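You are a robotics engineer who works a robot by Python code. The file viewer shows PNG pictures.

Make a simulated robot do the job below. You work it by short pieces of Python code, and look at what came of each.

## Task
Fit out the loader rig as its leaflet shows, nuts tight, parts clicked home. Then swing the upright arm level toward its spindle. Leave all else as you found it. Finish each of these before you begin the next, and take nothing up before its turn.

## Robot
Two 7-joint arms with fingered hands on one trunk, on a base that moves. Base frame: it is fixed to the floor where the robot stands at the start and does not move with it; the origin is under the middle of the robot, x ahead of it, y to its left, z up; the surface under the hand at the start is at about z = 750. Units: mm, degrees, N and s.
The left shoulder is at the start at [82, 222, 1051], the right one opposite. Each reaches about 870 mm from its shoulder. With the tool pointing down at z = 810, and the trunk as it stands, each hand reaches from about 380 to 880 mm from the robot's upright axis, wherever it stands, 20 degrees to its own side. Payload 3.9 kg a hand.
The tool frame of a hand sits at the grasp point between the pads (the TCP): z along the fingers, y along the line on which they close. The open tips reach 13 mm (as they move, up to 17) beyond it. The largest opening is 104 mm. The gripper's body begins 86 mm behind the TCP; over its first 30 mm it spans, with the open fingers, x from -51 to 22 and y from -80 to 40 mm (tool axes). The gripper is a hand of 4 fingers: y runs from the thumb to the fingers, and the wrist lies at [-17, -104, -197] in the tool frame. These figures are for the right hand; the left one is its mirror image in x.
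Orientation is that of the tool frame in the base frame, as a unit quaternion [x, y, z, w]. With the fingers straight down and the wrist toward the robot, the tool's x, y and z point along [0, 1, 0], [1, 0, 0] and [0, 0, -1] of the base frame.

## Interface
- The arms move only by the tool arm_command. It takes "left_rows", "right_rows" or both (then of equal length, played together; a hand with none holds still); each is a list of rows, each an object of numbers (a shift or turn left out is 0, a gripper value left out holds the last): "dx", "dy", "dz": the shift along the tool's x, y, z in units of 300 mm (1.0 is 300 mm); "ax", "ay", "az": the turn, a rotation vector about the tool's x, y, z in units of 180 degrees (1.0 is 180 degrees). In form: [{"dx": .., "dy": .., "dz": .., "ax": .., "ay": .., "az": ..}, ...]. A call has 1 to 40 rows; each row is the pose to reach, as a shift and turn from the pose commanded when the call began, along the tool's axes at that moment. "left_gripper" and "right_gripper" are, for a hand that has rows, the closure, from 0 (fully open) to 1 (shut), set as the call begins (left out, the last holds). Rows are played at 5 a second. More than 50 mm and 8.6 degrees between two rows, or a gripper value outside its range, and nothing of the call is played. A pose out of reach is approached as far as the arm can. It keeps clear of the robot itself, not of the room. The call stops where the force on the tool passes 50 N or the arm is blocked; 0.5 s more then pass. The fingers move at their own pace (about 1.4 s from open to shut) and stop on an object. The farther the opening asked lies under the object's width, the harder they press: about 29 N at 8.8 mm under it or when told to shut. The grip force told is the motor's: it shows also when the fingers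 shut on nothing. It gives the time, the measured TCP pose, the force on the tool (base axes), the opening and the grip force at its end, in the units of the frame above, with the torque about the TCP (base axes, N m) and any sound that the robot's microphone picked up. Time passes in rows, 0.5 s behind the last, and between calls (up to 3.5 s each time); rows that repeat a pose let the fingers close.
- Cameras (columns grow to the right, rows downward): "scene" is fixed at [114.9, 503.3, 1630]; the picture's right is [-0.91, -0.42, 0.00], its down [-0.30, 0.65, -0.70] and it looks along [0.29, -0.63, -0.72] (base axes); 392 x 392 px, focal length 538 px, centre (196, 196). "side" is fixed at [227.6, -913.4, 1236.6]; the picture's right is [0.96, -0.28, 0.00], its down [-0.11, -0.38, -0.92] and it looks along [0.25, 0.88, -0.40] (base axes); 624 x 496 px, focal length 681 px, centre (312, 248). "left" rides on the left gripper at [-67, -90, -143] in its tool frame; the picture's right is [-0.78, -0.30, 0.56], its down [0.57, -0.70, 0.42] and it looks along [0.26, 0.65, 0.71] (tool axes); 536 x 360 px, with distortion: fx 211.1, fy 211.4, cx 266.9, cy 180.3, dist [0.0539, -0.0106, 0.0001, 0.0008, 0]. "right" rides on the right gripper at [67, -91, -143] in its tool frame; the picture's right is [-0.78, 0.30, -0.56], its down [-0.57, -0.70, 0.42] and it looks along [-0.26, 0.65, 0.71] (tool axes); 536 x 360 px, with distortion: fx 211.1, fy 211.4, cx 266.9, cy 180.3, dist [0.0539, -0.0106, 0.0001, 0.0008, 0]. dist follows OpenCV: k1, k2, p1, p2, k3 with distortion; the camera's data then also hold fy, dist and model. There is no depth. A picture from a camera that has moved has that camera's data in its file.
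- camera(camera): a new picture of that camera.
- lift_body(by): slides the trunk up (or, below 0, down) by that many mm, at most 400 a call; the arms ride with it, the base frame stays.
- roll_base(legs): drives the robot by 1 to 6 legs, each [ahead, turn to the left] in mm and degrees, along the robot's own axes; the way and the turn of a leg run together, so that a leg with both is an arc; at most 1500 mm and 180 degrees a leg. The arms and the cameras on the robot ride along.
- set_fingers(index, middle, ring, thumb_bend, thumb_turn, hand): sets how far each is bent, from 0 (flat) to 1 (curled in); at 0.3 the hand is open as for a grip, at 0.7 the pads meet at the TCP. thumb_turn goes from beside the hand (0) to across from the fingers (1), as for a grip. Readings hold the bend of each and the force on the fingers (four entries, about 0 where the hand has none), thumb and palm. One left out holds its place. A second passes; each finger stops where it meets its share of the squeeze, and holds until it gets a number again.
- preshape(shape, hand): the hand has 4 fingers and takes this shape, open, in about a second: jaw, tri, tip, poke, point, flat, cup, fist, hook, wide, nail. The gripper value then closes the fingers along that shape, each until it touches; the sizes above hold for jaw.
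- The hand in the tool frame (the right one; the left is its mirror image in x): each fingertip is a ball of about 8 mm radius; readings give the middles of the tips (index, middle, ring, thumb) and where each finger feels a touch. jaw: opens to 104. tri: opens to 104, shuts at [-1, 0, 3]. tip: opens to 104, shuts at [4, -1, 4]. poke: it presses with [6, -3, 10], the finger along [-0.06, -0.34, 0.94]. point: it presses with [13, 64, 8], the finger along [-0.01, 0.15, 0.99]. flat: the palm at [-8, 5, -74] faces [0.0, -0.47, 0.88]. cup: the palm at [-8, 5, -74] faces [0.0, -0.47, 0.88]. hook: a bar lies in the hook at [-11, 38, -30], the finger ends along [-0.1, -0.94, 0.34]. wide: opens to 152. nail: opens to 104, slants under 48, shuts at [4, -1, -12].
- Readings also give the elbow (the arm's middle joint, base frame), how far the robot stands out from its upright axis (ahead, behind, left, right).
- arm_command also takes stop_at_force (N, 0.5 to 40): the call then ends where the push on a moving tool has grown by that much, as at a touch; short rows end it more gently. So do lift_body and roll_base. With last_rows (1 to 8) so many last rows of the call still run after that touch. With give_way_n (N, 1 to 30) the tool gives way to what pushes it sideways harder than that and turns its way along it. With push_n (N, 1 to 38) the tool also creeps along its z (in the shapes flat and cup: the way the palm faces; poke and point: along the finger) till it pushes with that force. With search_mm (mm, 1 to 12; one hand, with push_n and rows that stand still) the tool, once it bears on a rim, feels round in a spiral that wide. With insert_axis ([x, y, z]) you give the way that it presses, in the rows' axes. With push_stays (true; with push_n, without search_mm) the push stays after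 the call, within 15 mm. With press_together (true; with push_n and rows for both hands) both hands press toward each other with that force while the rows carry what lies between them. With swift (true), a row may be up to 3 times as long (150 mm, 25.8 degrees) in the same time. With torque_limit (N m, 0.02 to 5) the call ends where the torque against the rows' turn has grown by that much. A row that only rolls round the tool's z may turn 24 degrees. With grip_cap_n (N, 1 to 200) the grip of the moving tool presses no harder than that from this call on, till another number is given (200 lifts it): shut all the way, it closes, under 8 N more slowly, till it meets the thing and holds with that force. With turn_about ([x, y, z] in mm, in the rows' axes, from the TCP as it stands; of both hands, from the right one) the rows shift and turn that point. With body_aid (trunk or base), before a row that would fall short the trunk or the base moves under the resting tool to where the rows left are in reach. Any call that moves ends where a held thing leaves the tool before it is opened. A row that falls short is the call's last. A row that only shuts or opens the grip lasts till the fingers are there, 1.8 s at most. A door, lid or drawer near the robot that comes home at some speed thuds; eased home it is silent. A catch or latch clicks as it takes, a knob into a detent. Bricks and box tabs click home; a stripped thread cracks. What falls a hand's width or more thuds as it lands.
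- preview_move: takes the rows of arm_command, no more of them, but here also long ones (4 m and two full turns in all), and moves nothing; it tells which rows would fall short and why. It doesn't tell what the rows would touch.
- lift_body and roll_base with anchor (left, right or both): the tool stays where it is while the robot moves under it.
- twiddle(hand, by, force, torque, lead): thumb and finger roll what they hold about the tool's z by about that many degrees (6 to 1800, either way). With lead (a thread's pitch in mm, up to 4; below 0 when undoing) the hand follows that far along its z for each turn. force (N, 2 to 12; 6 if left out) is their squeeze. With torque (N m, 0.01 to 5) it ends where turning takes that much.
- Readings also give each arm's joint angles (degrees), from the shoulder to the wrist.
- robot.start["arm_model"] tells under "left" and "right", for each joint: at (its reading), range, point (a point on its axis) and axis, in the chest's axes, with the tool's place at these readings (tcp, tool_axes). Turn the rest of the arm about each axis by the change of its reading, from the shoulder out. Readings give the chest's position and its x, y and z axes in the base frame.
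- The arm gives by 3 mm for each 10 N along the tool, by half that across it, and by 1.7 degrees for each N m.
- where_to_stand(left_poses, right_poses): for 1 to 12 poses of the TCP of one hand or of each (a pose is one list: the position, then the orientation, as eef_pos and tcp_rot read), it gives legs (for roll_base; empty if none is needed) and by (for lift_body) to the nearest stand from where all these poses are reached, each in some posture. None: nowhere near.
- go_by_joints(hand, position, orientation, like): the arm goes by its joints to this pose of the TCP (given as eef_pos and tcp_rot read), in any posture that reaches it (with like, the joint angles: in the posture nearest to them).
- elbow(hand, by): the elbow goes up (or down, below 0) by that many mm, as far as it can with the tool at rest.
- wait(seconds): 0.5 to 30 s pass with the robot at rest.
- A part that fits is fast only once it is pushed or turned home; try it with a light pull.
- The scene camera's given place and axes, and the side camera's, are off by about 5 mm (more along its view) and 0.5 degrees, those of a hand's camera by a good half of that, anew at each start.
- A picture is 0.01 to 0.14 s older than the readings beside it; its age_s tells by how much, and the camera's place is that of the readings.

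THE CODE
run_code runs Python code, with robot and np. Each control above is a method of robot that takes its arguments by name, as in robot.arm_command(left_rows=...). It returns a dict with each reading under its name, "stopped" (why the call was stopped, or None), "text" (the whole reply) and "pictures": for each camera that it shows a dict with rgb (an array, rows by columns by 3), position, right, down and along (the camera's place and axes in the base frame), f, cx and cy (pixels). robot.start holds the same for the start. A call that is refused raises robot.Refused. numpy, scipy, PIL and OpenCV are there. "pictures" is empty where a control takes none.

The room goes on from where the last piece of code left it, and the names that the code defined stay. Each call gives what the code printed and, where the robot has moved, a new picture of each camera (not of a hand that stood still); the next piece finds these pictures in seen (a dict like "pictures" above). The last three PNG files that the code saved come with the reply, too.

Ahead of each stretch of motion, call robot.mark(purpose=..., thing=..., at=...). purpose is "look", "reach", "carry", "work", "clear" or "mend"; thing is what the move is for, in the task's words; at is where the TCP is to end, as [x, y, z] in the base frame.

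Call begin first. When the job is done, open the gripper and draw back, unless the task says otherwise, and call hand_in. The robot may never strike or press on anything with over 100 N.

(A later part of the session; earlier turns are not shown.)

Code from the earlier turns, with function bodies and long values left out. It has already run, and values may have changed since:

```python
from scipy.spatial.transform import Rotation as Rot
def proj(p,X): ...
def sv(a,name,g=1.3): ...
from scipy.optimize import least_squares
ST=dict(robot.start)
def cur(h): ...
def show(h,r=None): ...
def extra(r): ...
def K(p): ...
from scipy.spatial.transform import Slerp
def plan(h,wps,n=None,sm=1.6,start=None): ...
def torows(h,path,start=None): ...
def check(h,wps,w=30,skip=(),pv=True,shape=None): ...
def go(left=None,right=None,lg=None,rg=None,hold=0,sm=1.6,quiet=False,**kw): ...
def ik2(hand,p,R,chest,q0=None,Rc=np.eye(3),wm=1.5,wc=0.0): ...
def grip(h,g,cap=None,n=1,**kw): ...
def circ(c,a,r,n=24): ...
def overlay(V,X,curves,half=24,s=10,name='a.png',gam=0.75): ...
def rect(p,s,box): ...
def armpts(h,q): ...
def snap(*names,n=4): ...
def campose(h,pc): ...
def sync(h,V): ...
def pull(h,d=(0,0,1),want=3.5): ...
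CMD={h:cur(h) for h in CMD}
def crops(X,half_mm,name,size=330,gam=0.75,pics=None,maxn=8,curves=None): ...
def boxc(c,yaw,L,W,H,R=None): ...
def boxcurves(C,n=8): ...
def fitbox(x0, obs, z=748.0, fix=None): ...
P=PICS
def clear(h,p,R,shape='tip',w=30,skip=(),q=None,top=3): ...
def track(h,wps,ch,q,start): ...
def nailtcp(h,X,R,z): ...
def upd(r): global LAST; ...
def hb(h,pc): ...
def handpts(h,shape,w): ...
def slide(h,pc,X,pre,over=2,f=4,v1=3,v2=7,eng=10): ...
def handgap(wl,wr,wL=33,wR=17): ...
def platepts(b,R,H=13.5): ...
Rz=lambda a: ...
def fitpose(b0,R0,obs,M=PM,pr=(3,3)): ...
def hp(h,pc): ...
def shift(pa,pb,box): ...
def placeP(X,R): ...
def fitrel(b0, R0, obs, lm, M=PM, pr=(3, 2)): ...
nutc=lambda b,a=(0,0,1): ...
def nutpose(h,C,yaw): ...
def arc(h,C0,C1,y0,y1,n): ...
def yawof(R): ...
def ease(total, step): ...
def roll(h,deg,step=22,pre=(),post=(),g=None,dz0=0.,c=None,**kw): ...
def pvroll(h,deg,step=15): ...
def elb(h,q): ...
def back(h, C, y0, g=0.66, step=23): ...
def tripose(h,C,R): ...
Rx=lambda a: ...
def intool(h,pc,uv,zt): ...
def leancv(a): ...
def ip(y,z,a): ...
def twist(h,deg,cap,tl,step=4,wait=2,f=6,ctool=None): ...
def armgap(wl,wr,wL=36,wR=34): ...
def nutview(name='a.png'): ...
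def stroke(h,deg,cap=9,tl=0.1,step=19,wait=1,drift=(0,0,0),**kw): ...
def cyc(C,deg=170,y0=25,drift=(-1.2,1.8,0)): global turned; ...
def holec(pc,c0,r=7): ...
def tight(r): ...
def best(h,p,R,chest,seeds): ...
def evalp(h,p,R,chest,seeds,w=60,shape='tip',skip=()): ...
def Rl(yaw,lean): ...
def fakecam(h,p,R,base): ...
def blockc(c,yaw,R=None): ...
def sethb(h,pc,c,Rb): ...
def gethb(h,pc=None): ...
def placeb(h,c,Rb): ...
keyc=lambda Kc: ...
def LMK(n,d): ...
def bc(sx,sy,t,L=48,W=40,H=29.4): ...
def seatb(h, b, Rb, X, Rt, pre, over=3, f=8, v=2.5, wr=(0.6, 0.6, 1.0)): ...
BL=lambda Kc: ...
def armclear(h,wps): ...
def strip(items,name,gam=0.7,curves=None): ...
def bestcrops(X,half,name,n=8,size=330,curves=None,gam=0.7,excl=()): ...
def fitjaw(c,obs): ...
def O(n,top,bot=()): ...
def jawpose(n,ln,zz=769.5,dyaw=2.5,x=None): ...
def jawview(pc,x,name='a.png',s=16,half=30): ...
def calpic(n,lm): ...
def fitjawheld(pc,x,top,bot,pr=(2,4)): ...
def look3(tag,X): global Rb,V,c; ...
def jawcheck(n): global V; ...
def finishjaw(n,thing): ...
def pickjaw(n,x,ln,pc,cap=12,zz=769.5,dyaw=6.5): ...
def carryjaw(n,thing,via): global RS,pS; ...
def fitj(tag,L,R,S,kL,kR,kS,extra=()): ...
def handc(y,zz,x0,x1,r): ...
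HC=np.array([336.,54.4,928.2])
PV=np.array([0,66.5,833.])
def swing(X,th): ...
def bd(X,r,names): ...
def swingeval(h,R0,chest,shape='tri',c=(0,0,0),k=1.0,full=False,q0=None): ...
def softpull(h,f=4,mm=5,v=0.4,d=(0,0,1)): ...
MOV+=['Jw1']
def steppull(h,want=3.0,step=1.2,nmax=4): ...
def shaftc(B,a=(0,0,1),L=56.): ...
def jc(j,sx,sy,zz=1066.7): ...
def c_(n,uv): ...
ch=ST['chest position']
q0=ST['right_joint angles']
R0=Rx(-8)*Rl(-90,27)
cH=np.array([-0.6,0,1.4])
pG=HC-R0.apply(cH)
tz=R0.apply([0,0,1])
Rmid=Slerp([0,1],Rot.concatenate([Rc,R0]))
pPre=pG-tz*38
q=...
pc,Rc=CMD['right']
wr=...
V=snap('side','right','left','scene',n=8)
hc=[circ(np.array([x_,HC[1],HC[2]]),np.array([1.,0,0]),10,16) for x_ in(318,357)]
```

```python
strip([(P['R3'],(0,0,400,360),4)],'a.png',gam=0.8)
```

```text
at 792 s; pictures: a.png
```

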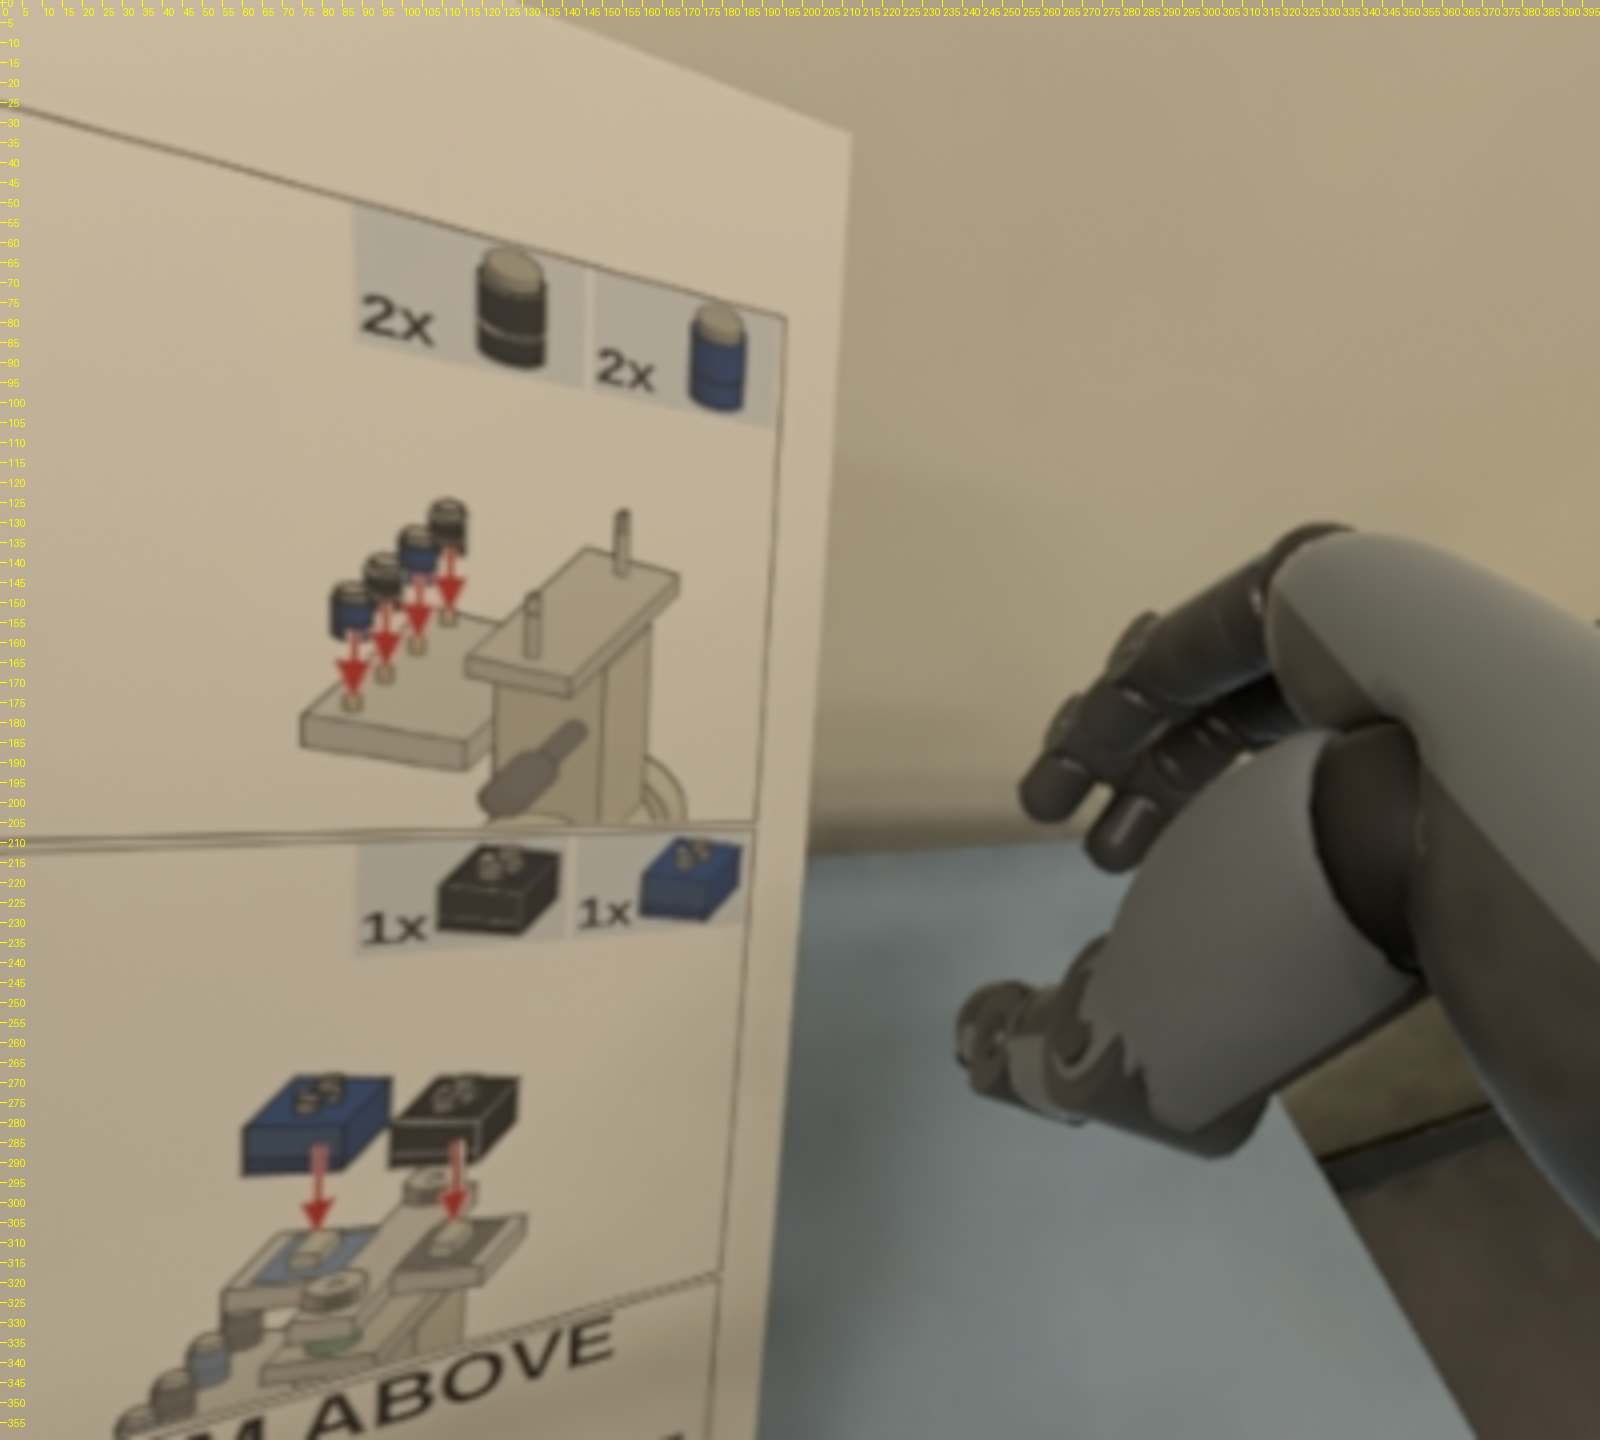

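```python
pm,Rm=campose('right',V['right']);print(pm,cur('right')[0],CMD['right'][0],pPre)
pG=HC+np.array([0.8,0,0])-R0.apply(cH)
robot.mark(purpose='reach',thing="upright arm's handle",at=pG.round(1).tolist())
r=go(right=[(pG+np.array([0,0.5,0]),R0,10)],stop_at_force=6,sm=1.2)
V=snap('side','right',n=6)
pm,Rm=campose('right',V['right']);print(pm-pG)
T=np.array(ST['right_fingertips']);print((pm+Rm.apply(T)-HC).round(1))
overlay({k:V[k] for k in('side','right')},HC,hc+[(pm+Rm.apply(T))[[0,1,3]]],half=30,s=12)
```

```text
[317.23762802  57.84816523 963.00283369] [318.8  57.2 962.6] [318.70842693  58.47420387 962.98025275] [318.64737822  59.32367311 963.23375459]
right p [335.9  54.6 929.4] z [ 0.454 -0.127 -0.882] y [ 0.004 -0.989  0.145] F [-0.9, 0.3, 0.6] M [0.0, -0.01, -0.02] w 38.7 gf 0.0 stopped None
   err [-0.8 -0.5 -0.3] [-0.31  0.    0.24] q [127.6, 9.6, -110.3, 81.8, -76.0, 99.5, -0.9]
  > right joints allow a turn about the tool's z of: [190.0, 0.0]
[-1.54603193 -0.20232144  0.30304016]
[[  8.4 -27.8   7.1]
 [ -9.4 -28.2  -2.6]
 [-52.1  12.1  35. ]
 [  1.   28.5  -5.6]]
at 794 s; pictures: scene, right, side, a.png
```

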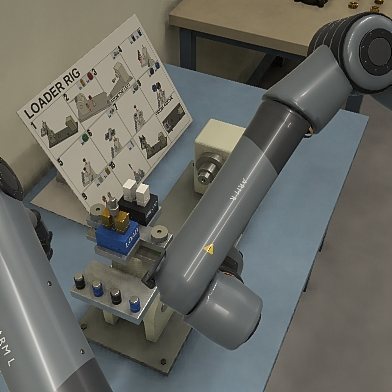

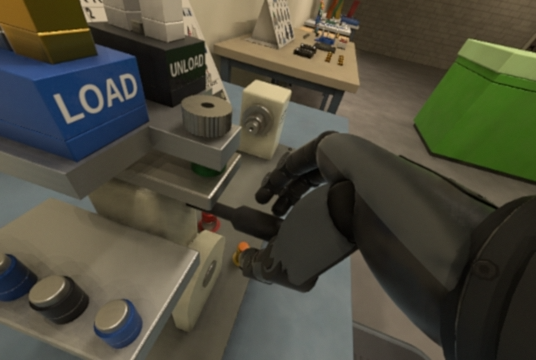

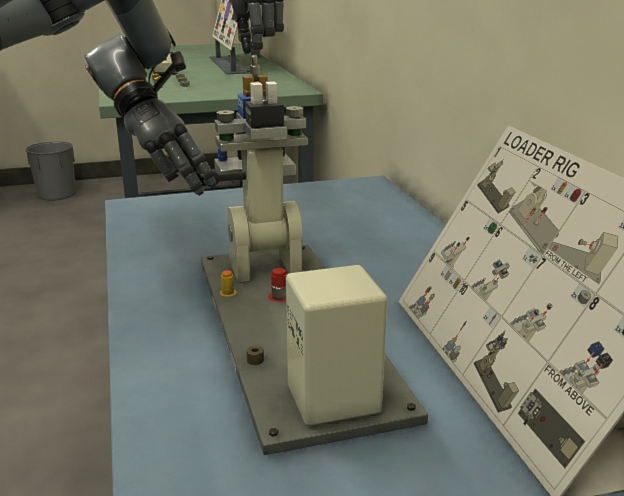

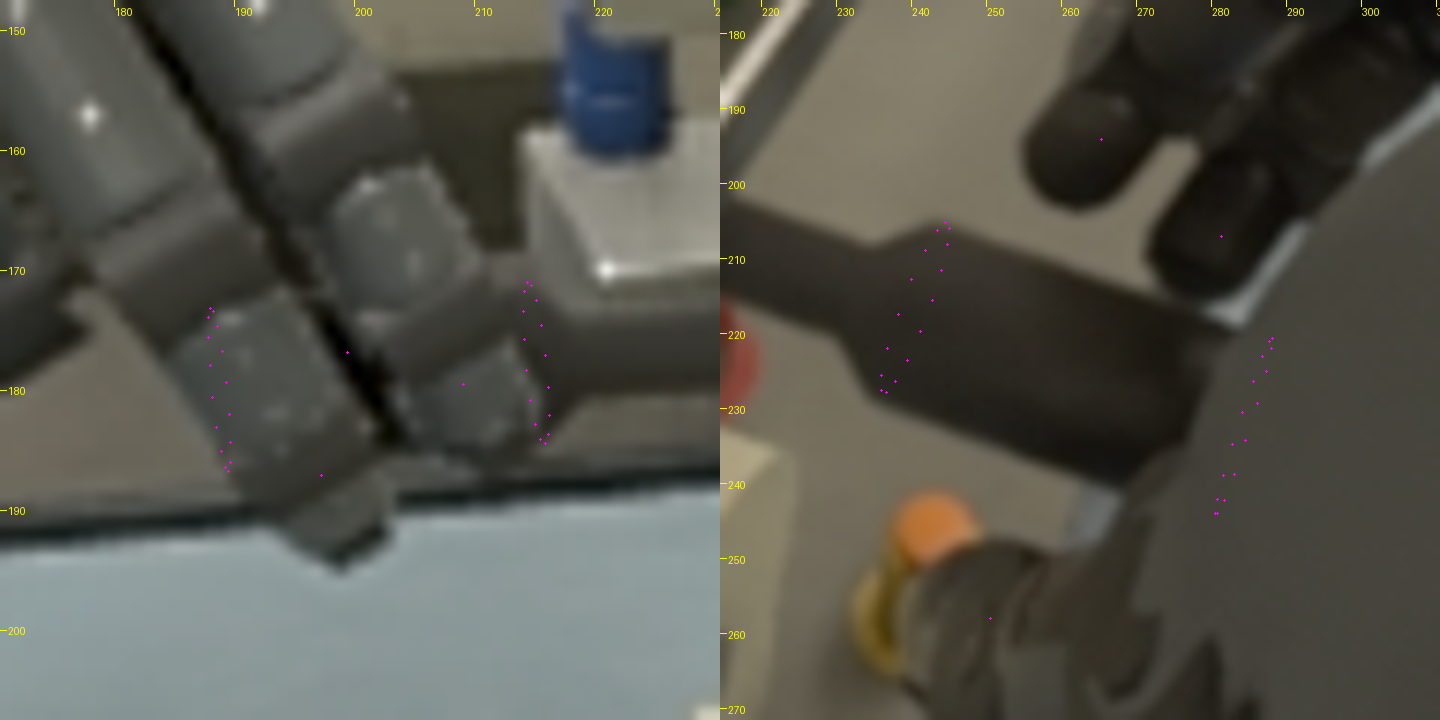

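```python
r=grip('right',1.0,cap=28,n=4)
print(ST.get('right_mean force'),ST.get('right_touch'))
pS0,RS0=CMD['right'];print(pS0)
def arc(ths,p0=None,R_=None,dr=0):
    p0=pS0 if p0 is None else p0;R_=RS0 if R_ is None else R_
    return [(swing(p0,t),Rx(t)*R_) for t in ths]
pv=robot.preview_move(right_rows=torows('right',arc(np.arange(4,95,4))));print(pv['text'])
V=snap('side','right',n=4)
overlay({k:V[k] for k in('side','right')},HC,hc,half=30,s=12)
```

```text
right p [336.4  54.1 929. ] z [ 0.449 -0.126 -0.885] y [ 0.001 -0.99   0.142] F [0.0, -2.3, -0.2] M [-0.04, -0.07, -0.07] w 10.6 gf 27.7 stopped None
   tips [[8.5, 14.5, 3.6], [-11.0, 10.7, 3.2], [-30.1, -6.0, -62.2], [-1.3, -16.2, 2.3]] ff [16.1, 12.5, 0.0, 0.1, 25.7, 0.0]
  > right joints allow a turn about the tool's z of: [190.0, 0.0]
[0.1, -0.99, 0.13] [[7.6, 10.7, 4.6], [-10.4, 7.1, 0.7], None, [0.3, -10.0, 1.2]]
[336.37941033  54.90690945 929.58300769]
every row is in reach
right fingertips at the last pose, as now bent (base frame): [[344.0, -31.0, 803.0], [328.0, -22.0, 806.0], [281.0, -70.0, 829.0], [336.0, -26.0, 834.0]]
at 796 s; pictures: scene, right, side, a.png
```

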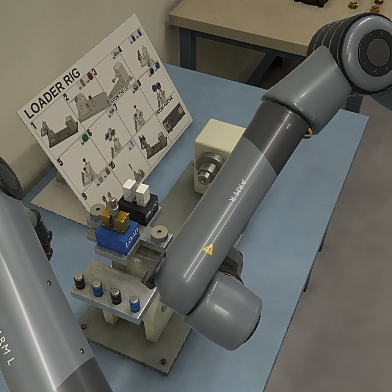

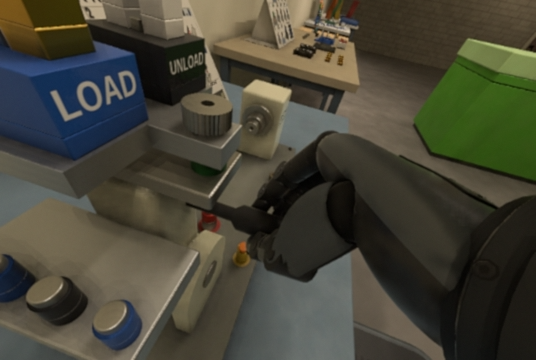

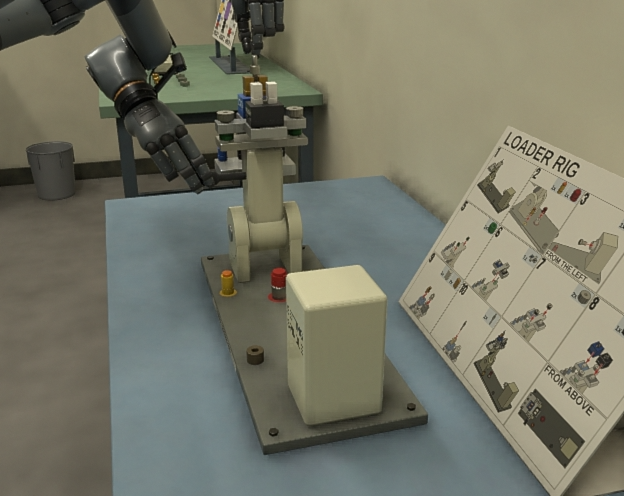

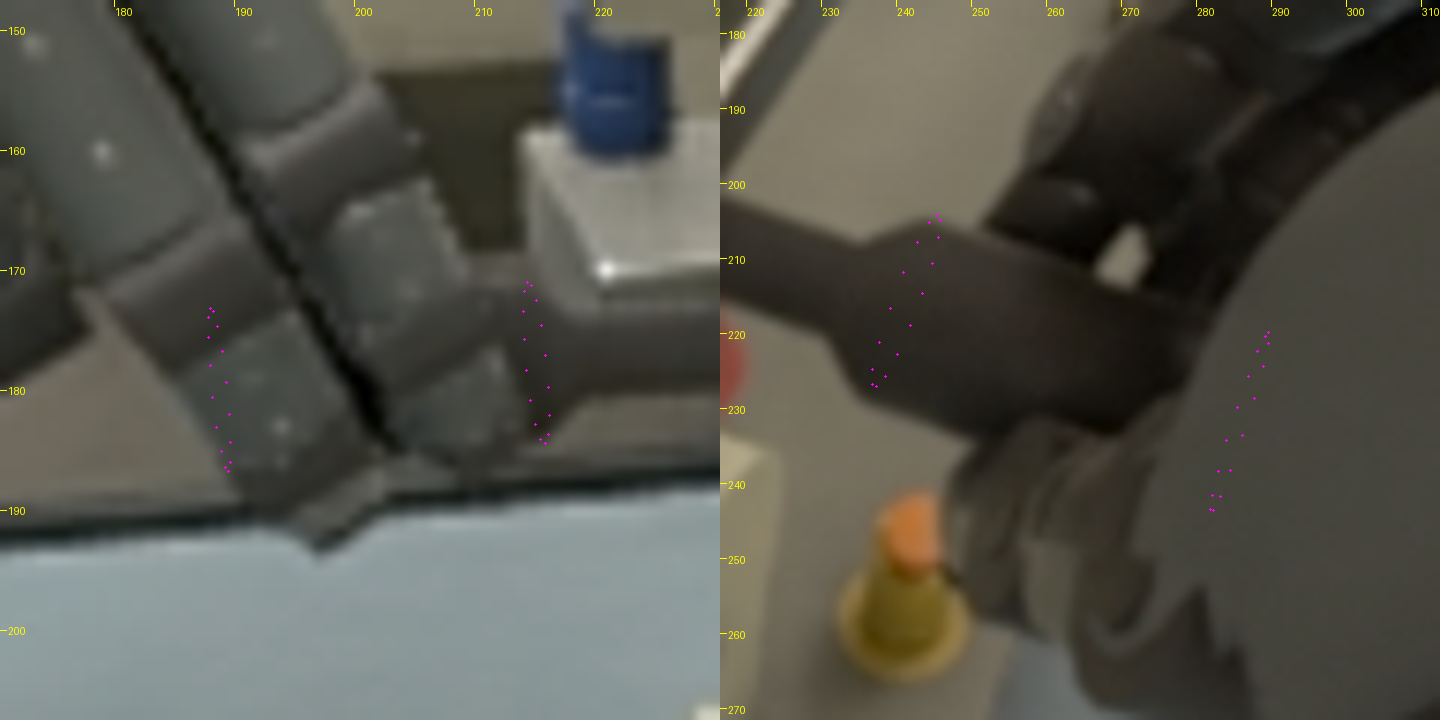

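```python
def swingto(ths,**kw):
    path=arc(ths);r=upd(robot.arm_command(right_rows=torows('right',path),**kw))
    p,R=cur('right');CMD['right']=(p,R) if r['stopped'] else path[-1]
    show('right');extra(r)
    v0=(pS0-PV)[1:];v=(p-PV)[1:];th=np.degrees(np.arctan2(v0[0]*v[1]-v0[1]*v[0],v0@v));er=np.r_[0,v]/np.linalg.norm(v);et=np.cross([1,0,0],er)
    F=np.array(ST['right_force']);print('angle',round(th,1),'dr',round(np.linalg.norm(v)-np.linalg.norm(v0),1),'F radial',(F@er).round(1),'F tang',(F@et).round(1),'q',ST['right_joint angles'])
    print(ST['right_fingertips'],ST['right_finger forces'],ST.get('right_touch'));return r
robot.mark(purpose='work',thing='upright arm, swung level toward the spindle',at=swing(pS0,90).round(1).tolist())
r=swingto([1.5,4,7,10.5,14,17.5,21,24.5,28,31.5,35,38,40])
V=snap('side','right','left','scene',n=4)
strip([(V['side'],(150,60,350,320),5),(V['scene'],(80,120,260,330),5)],'a.png',gam=0.8)
```

```text
right p [337.5   5.6 901.8] z [ 0.454  0.478 -0.752] y [ 0.006 -0.845 -0.534] F [1.9, 16.3, 2.9] M [0.01, 0.0, -0.09] w 9.0 gf 27.9 stopped None
  > right joints allow a turn about the tool's z of: [310.0, -100.0]
angle 34.7 dr -5.4 F radial -8.6 F tang -14.1 q [119.7, 46.2, -109.0, 114.3, -88.8, 64.6, 14.1]
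[[7.2, 5.7, 1.8], [-10.7, 3.1, 1.3], [-29.7, -4.9, -64.8], [-2.0, -23.0, 3.2]] [10.1, 7.2, 0.0, 0.0, 29.6, 0.0] [[8.0, 1.5, 0.7], [-9.8, -1.1, -3.3], None, [-1.0, -19.6, -1.5]]
at 799 s; pictures: scene, right, side, a.png
```

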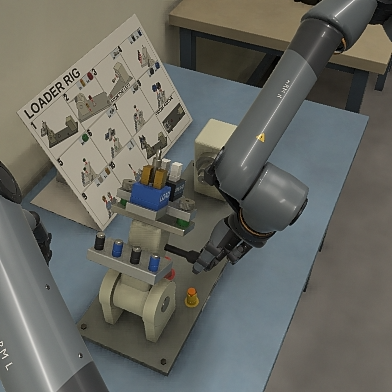

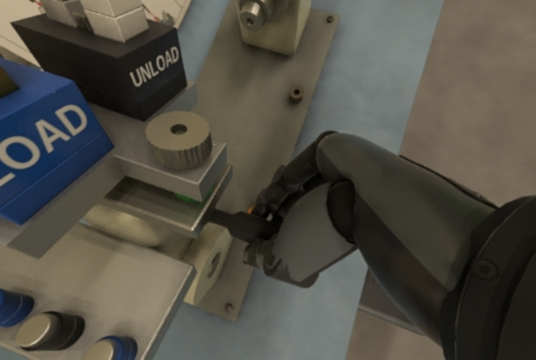

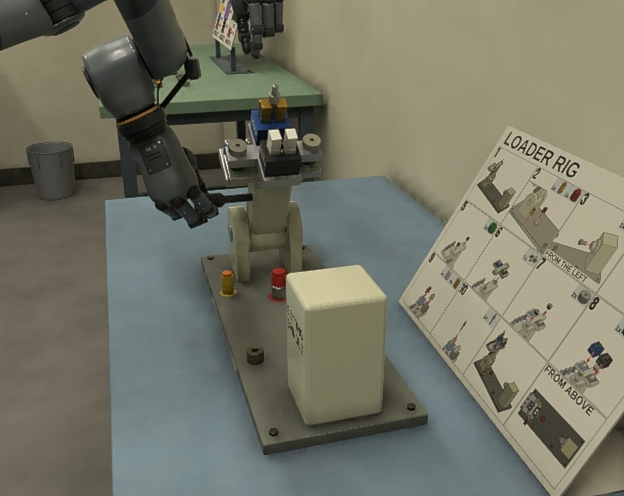

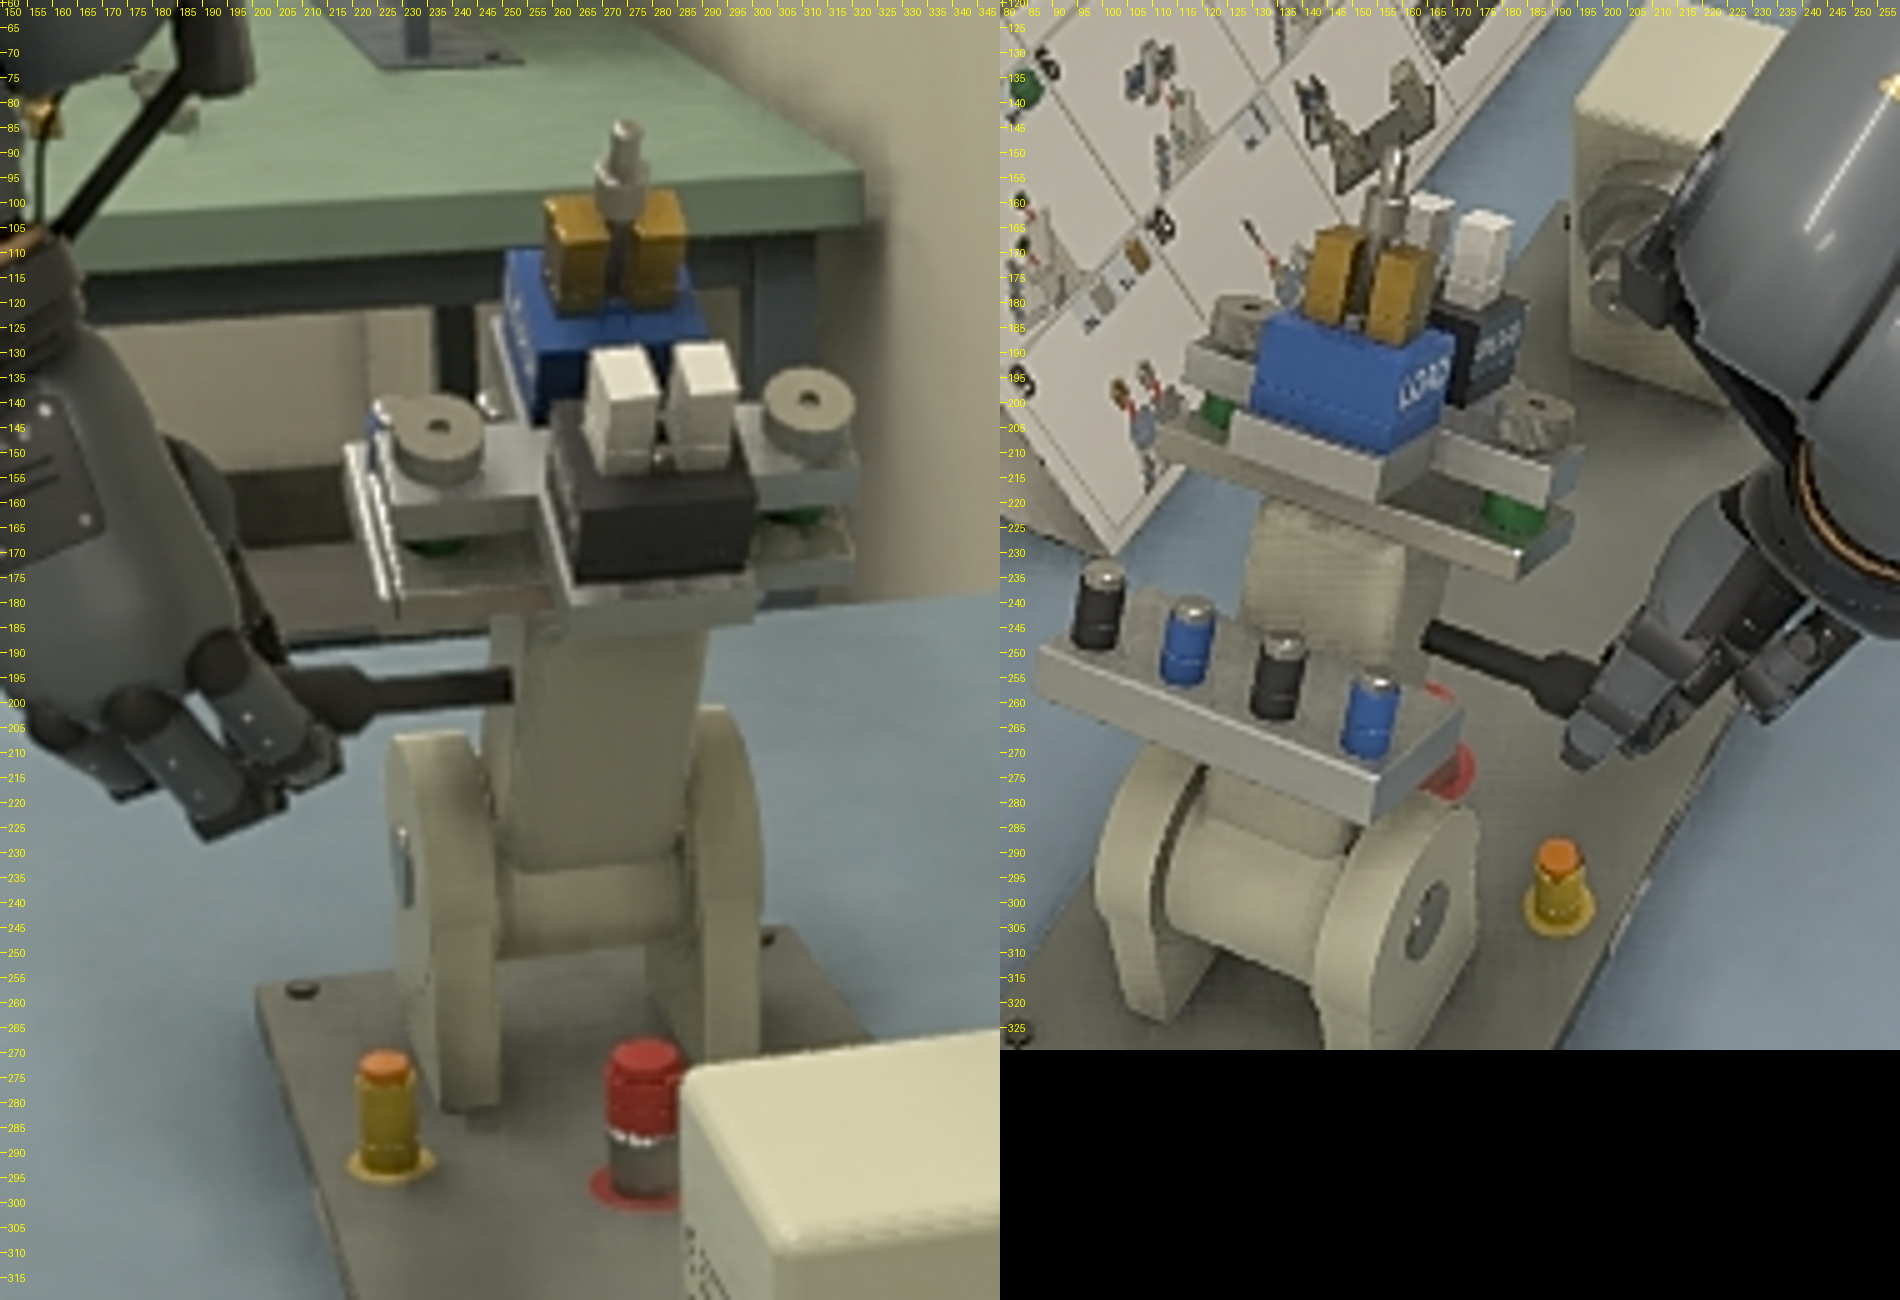

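```python
P['S61']=V['side'];P['R61']=V['right'];P['C61']=V['scene']
TOP=np.array([430.2,96.8,1095.8])
def rigangle(obs,x0=30,free=False):
    def F(x):
        o=[]
        for pc_,X,uv in obs:
            pv=PV+np.r_[0,x[1:]];Y=pv*[0,1,1]+Rx(x[0]).apply(np.array(X,float)-pv*[0,1,1]);o+=list(proj(K(pc_),Y)-uv)
        return np.r_[np.array(o)/0.4,x[1:]/(1.5 if free else 0.01)]
    s=least_squares(F,[x0,0,0]);print('angle',s.x.round(2),'res',(s.fun[:-2]*0.4).round(1));return s.x[0]
NN=np.array([378.3,66.8,1022.6]);NF=np.array([482.3,66.9,1022.6])
print(proj(K(P['S60']),np.array([TOP,NN,NF])).round(1),proj(K(P['C60']),np.array([TOP,NN,NF])).round(1))
th=rigangle([(V['side'],TOP,(274.6,85.6)),(V['side'],NN,(237.3,144.4)),(V['side'],NF,(311.2,139.0)),(V['scene'],NN,(187.3,200.3))],free=True)
p,R=cur('right');Hh=swing(HC,th);print('handle in tool',R.inv().apply(Hh-p).round(1))
overlay({k:V[k] for k in('side','right','scene')},Hh,[swing(c,th) for c in hc],half=30,s=10,gam=0.5)
```

```text
[[254.   56. ]
 [224.8 112. ]
 [293.9 107.8]] [[111.5 199.8]
 [158.7 231.9]
 [ 97.5 209.5]]
angle [29.64 -1.06 -0.35] res [ 0.6 -0.4 -0.1  0.2  0.1  0.2 -0.3  0.3]
handle in tool [ 1.  -7.1 -5.1]
at 799 s; pictures: a.png
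```

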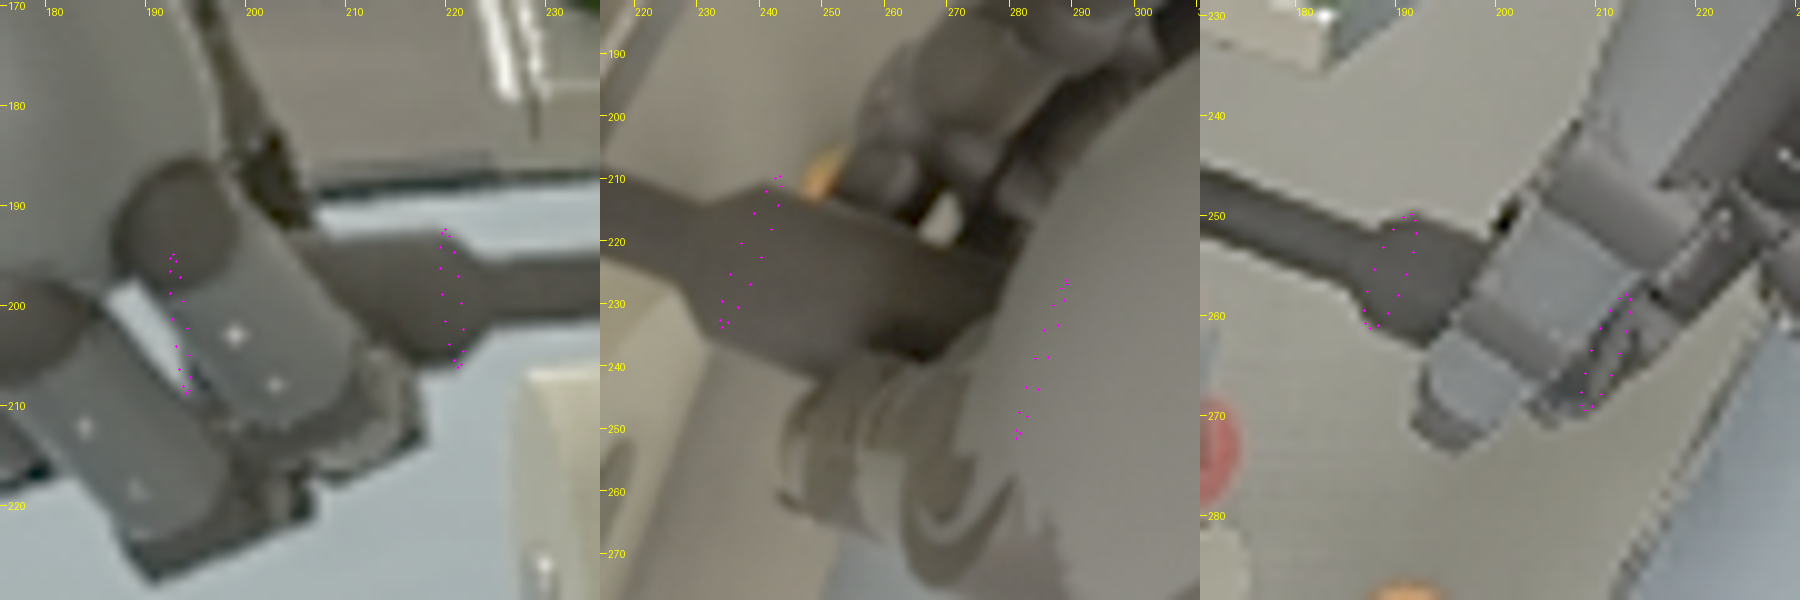

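```python
Pp,rr=handpts('right','tri',8)
cT=np.array([1,-7.,-5.5])
for the,rot in((60,64),(80,80),(90,80),(90,85),(90,90),(90,95),(90,100)):
    R=Rx(rot)*RS0;p=swing(HC,the)-R.apply(cT);X=R.apply(Pp)+p
    q,e,m=ik2('right',p,R,np.array(ST['chest position']),[100,68,-107,125,-107,39,16]);A,ra=armpts('right',q);X2=np.vstack([X,A]);r2=np.r_[rr,ra]
    Po,ro=handpts('right','tri',36);Xo=R.apply(Po)+swing(HC,the)-R.apply([1,-2,-5.5])
    print(the,rot,p.round(),q.round(),round(m),[bd(X2,r2,[n]) for n in('lamp','plate','table','holder','ped','head')],bd(swing(X2,-the),r2,MOV),'open',[bd(Xo,ro,[n]) for n in('lamp','plate','table')])
```

```text
60 64 [338. -21. 861.] [  99.   66. -104.  124. -106.   46.   16.] 20 [(46, 'lamp'), (75, 'plate'), (87, 'table'), (121, 'holder'), (77, 'ped'), (161, 'head')] (31, 'top') open [(42, 'lamp'), (68, 'plate'), (84, 'table')]
80 80 [338. -26. 829.] [  87.   72. -104.  123. -115.   26.   17.] 21 [(22, 'lamp'), (38, 'plate'), (47, 'table'), (85, 'holder'), (64, 'ped'), (111, 'head')] (29, 'top') open [(20, 'lamp'), (35, 'plate'), (49, 'table')]
90 80 [338. -26. 813.] [  84.   70. -103.  122. -119.   26.   19.] 22 [(14, 'lamp'), (21, 'plate'), (31, 'table'), (78, 'holder'), (63, 'ped'), (106, 'head')] (25, 'top') open [(16, 'lamp'), (19, 'plate'), (32, 'table')]
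90 85 [338. -25. 813.] [  80.   72. -102.  122. -119.   20.   17.] 22 [(12, 'lamp'), (17, 'plate'), (29, 'table'), (76, 'holder'), (63, 'ped'), (94, 'head')] (27, 'top') open [(14, 'lamp'), (16, 'plate'), (29, 'table')]
90 90 [338. -24. 813.] [  77.   73. -102.  120. -118.   14.   15.] 24 [(11, 'lamp'), (13, 'plate'), (27, 'table'), (74, 'holder'), (63, 'ped'), (79, 'head')] (29, 'top') open [(11, 'lamp'), (12, 'plate'), (26, 'table')]
90 95 [338. -24. 814.] [  75.   73. -103.  119. -115.    7.   12.] 25 [(9, 'lamp'), (10, 'plate'), (24, 'table'), (73, 'holder'), (63, 'ped'), (67, 'head')] (31, 'top') open [(9, 'lamp'), (8, 'plate'), (23, 'table')]
90 100 [338. -23. 814.] [  77.   72. -107.  117. -114.   -1.   12.] 27 [(8, 'lamp'), (6, 'plate'), (22, 'table'), (72, 'holder'), (63, 'ped'), (60, 'head')] (31, 'top') open [(7, 'lamp'), (5, 'plate'), (20, 'table')]
at 799 s; pictures: none, as the robot has not moved
```

```python
H0=pS0+RS0.apply(cH)
def arc2(phs):
    o=[]
    for ph in phs:
        R=Rx(40+(ph-40)*0.77)*RS0;o.append((swing(H0,ph)-R.apply(cH),R))
    return o
arc=lambda ths:arc2(ths)
print(robot.preview_move(right_rows=torows('right',arc2(np.arange(44,106,4))))['text'])
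r=swingto([42,45,48.5,52,55.5,59,62.5,66,69.5,73,76.5,80,83,85.5,87])
V=snap('side','right','left','scene',n=6)
strip([(V['side'],(170,130,370,330),5),(V['scene'],(90,130,260,330),5)],'a.png',gam=0.8)
for t_ in(74,78,82):print(t_,proj(K(V['side']),swing(np.array([TOP,NN,NF]),t_)).round(1).tolist(),proj(K(V['scene']),swing(np.array([TOP,NN,NF]),t_)).round(1).tolist())
```

```text
every row is in reach
right fingertips at the last pose, as now bent (base frame): [[343.0, -27.0, 793.0], [326.0, -19.0, 795.0], [279.0, -67.0, 811.0], [335.0, -17.0, 821.0]]
right p [336.7 -22.3 828.7] z [ 0.455  0.827 -0.33 ] y [-0.003 -0.369 -0.929] F [-0.3, 11.8, 0.3] M [-0.03, 0.1, -0.01] w 8.1 gf 27.9 stopped None
  > right joints allow a turn about the tool's z of: [0.0, -40.0]
angle 85.9 dr -8.4 F radial -11.8 F tang 0.3 q [99.3, 66.5, -114.6, 123.3, -116.3, 25.2, 25.3]
[[8.0, 8.1, 2.8], [-11.2, 4.3, 1.1], [-29.7, -4.9, -64.8], [-2.4, -18.6, 2.3]] [14.8, 8.6, 0.2, 0.0, 24.3, 0.0] [[8.4, 4.8, 2.1], [-9.5, 0.8, -3.6], None, [0.6, -15.3, -4.0]]
74 [[304.3, 224.5], [253.2, 246.5], [329.5, 237.9]] [[197.0, 162.7], [208.3, 211.0], [158.4, 193.8]]
78 [[305.7, 239.7], [254.1, 256.5], [330.1, 247.6]] [[198.4, 167.3], [208.8, 214.5], [159.5, 197.3]]
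82 [[306.9, 254.7], [254.7, 266.2], [330.5, 257.1]] [[199.5, 172.2], [209.2, 218.3], [160.3, 201.2]]
at 802 s; pictures: scene, right, side, a.png
```

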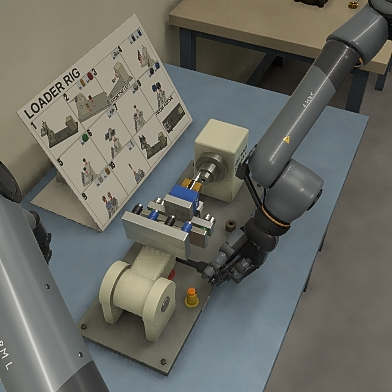

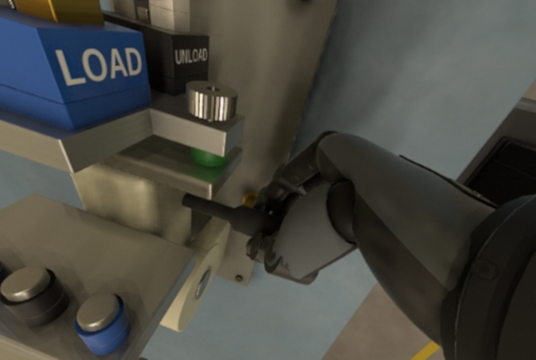

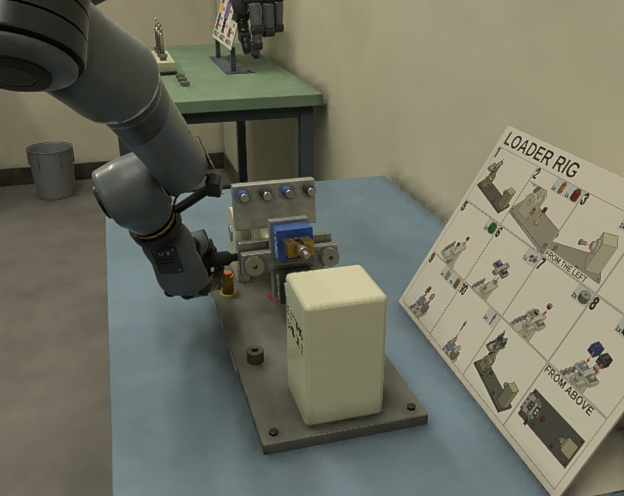

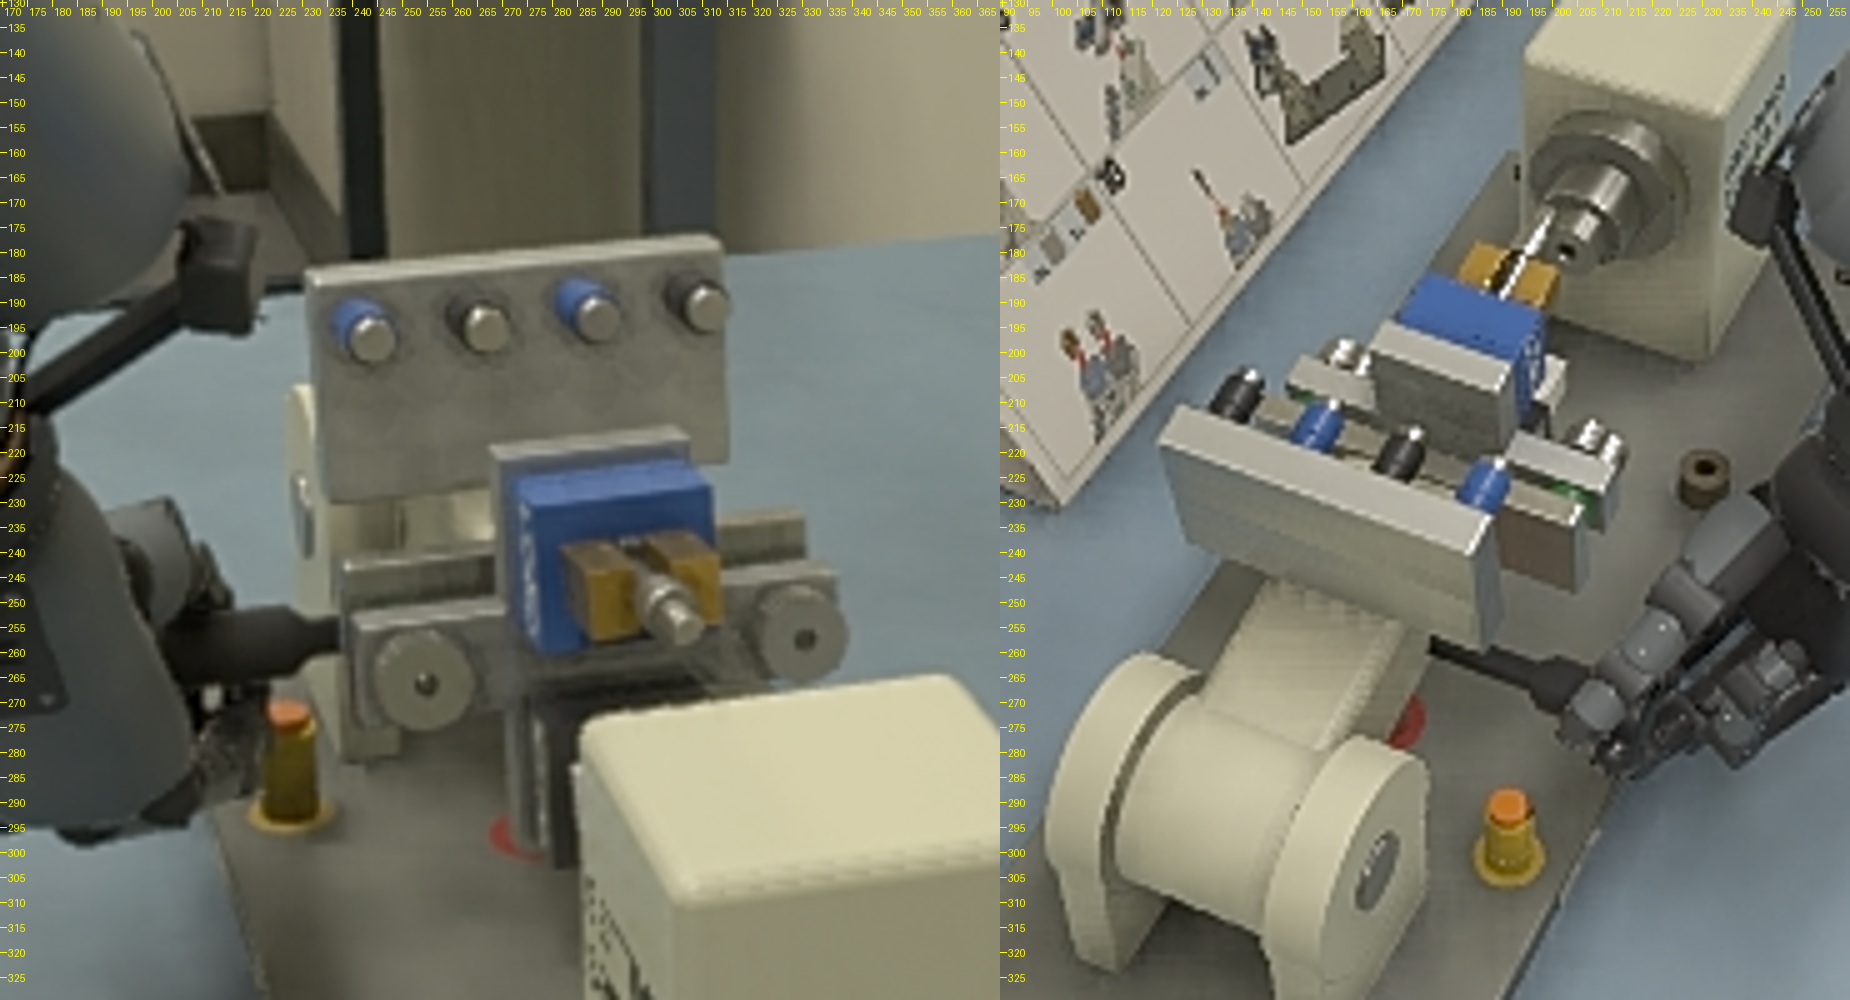

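```python
def arc3(phs):
    o=[]
    for ph in phs:
        R=Rx(40+(ph-40)*0.77)*RS0;k=min(1,max(0,(ph-87)/5.));Hh=swing(H0,ph);er=(Hh-PV)*[0,1,1];er/=np.linalg.norm(er)
        o.append((Hh-er*5*k-R.apply(cH),R))
    return o
arc=lambda ths:arc3(ths)
r=swingto(np.arange(88.3,102,1.3),stop_at_force=8)
V=snap('side','right','left','scene',n=6)
strip([(V['side'],(170,150,370,340),5),(V['scene'],(90,130,260,330),5)],'a.png',gam=0.8)
for t_ in(86,88,90,92):print(t_,proj(K(V['side']),swing(np.array([TOP,NN,NF]),t_)).round(1).tolist(),proj(K(V['scene']),swing(np.array([TOP,NN,NF]),t_)).round(1).tolist())
```

```text
right p [335.5 -10.4 817.4] z [ 0.446  0.864 -0.233] y [-0.008 -0.256 -0.967] F [1.4, 9.4, -0.8] M [-0.02, 0.16, -0.03] w 5.9 gf 28.7 stopped stopped in row 9 (right hand): the force on the tool changed by as much as was asked; the commanded pose now lies on the row's line, as far along as the tool got
  > right joints allow a turn about the tool's z of: [0.0, -30.0]
  > stopped in row 9 (right hand): the force on the tool changed by as much as was asked; the commanded pose now lies on the row's line, as far along as the tool got
angle 94.6 dr -18.8 F radial -9.1 F tang 2.7 q [92.4, 66.3, -111.2, 121.8, -122.2, 19.6, 29.0]
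[[7.1, 6.3, 2.0], [-10.3, -3.4, -2.6], [-29.7, -4.9, -64.8], [-1.2, -8.5, 0.9]] [15.7, 0.0, 0.0, 0.1, 20.5, 0.0] [[10.2, 6.6, -6.1], None, None, [-1.5, -8.5, -9.2]]
86 [[307.9, 269.4], [255.3, 275.7], [330.7, 266.4]] [[200.3, 177.6], [209.4, 222.3], [161.0, 205.3]]
88 [[308.2, 276.6], [255.5, 280.3], [330.7, 270.9]] [[200.6, 180.4], [209.4, 224.5], [161.2, 207.5]]
90 [[308.5, 283.7], [255.7, 284.9], [330.7, 275.3]] [[200.8, 183.3], [209.3, 226.7], [161.4, 209.7]]
92 [[308.7, 290.7], [255.8, 289.3], [330.6, 279.6]] [[201.0, 186.2], [209.2, 228.9], [161.5, 211.9]]
at 805 s; pictures: scene, right, side, a.png
```

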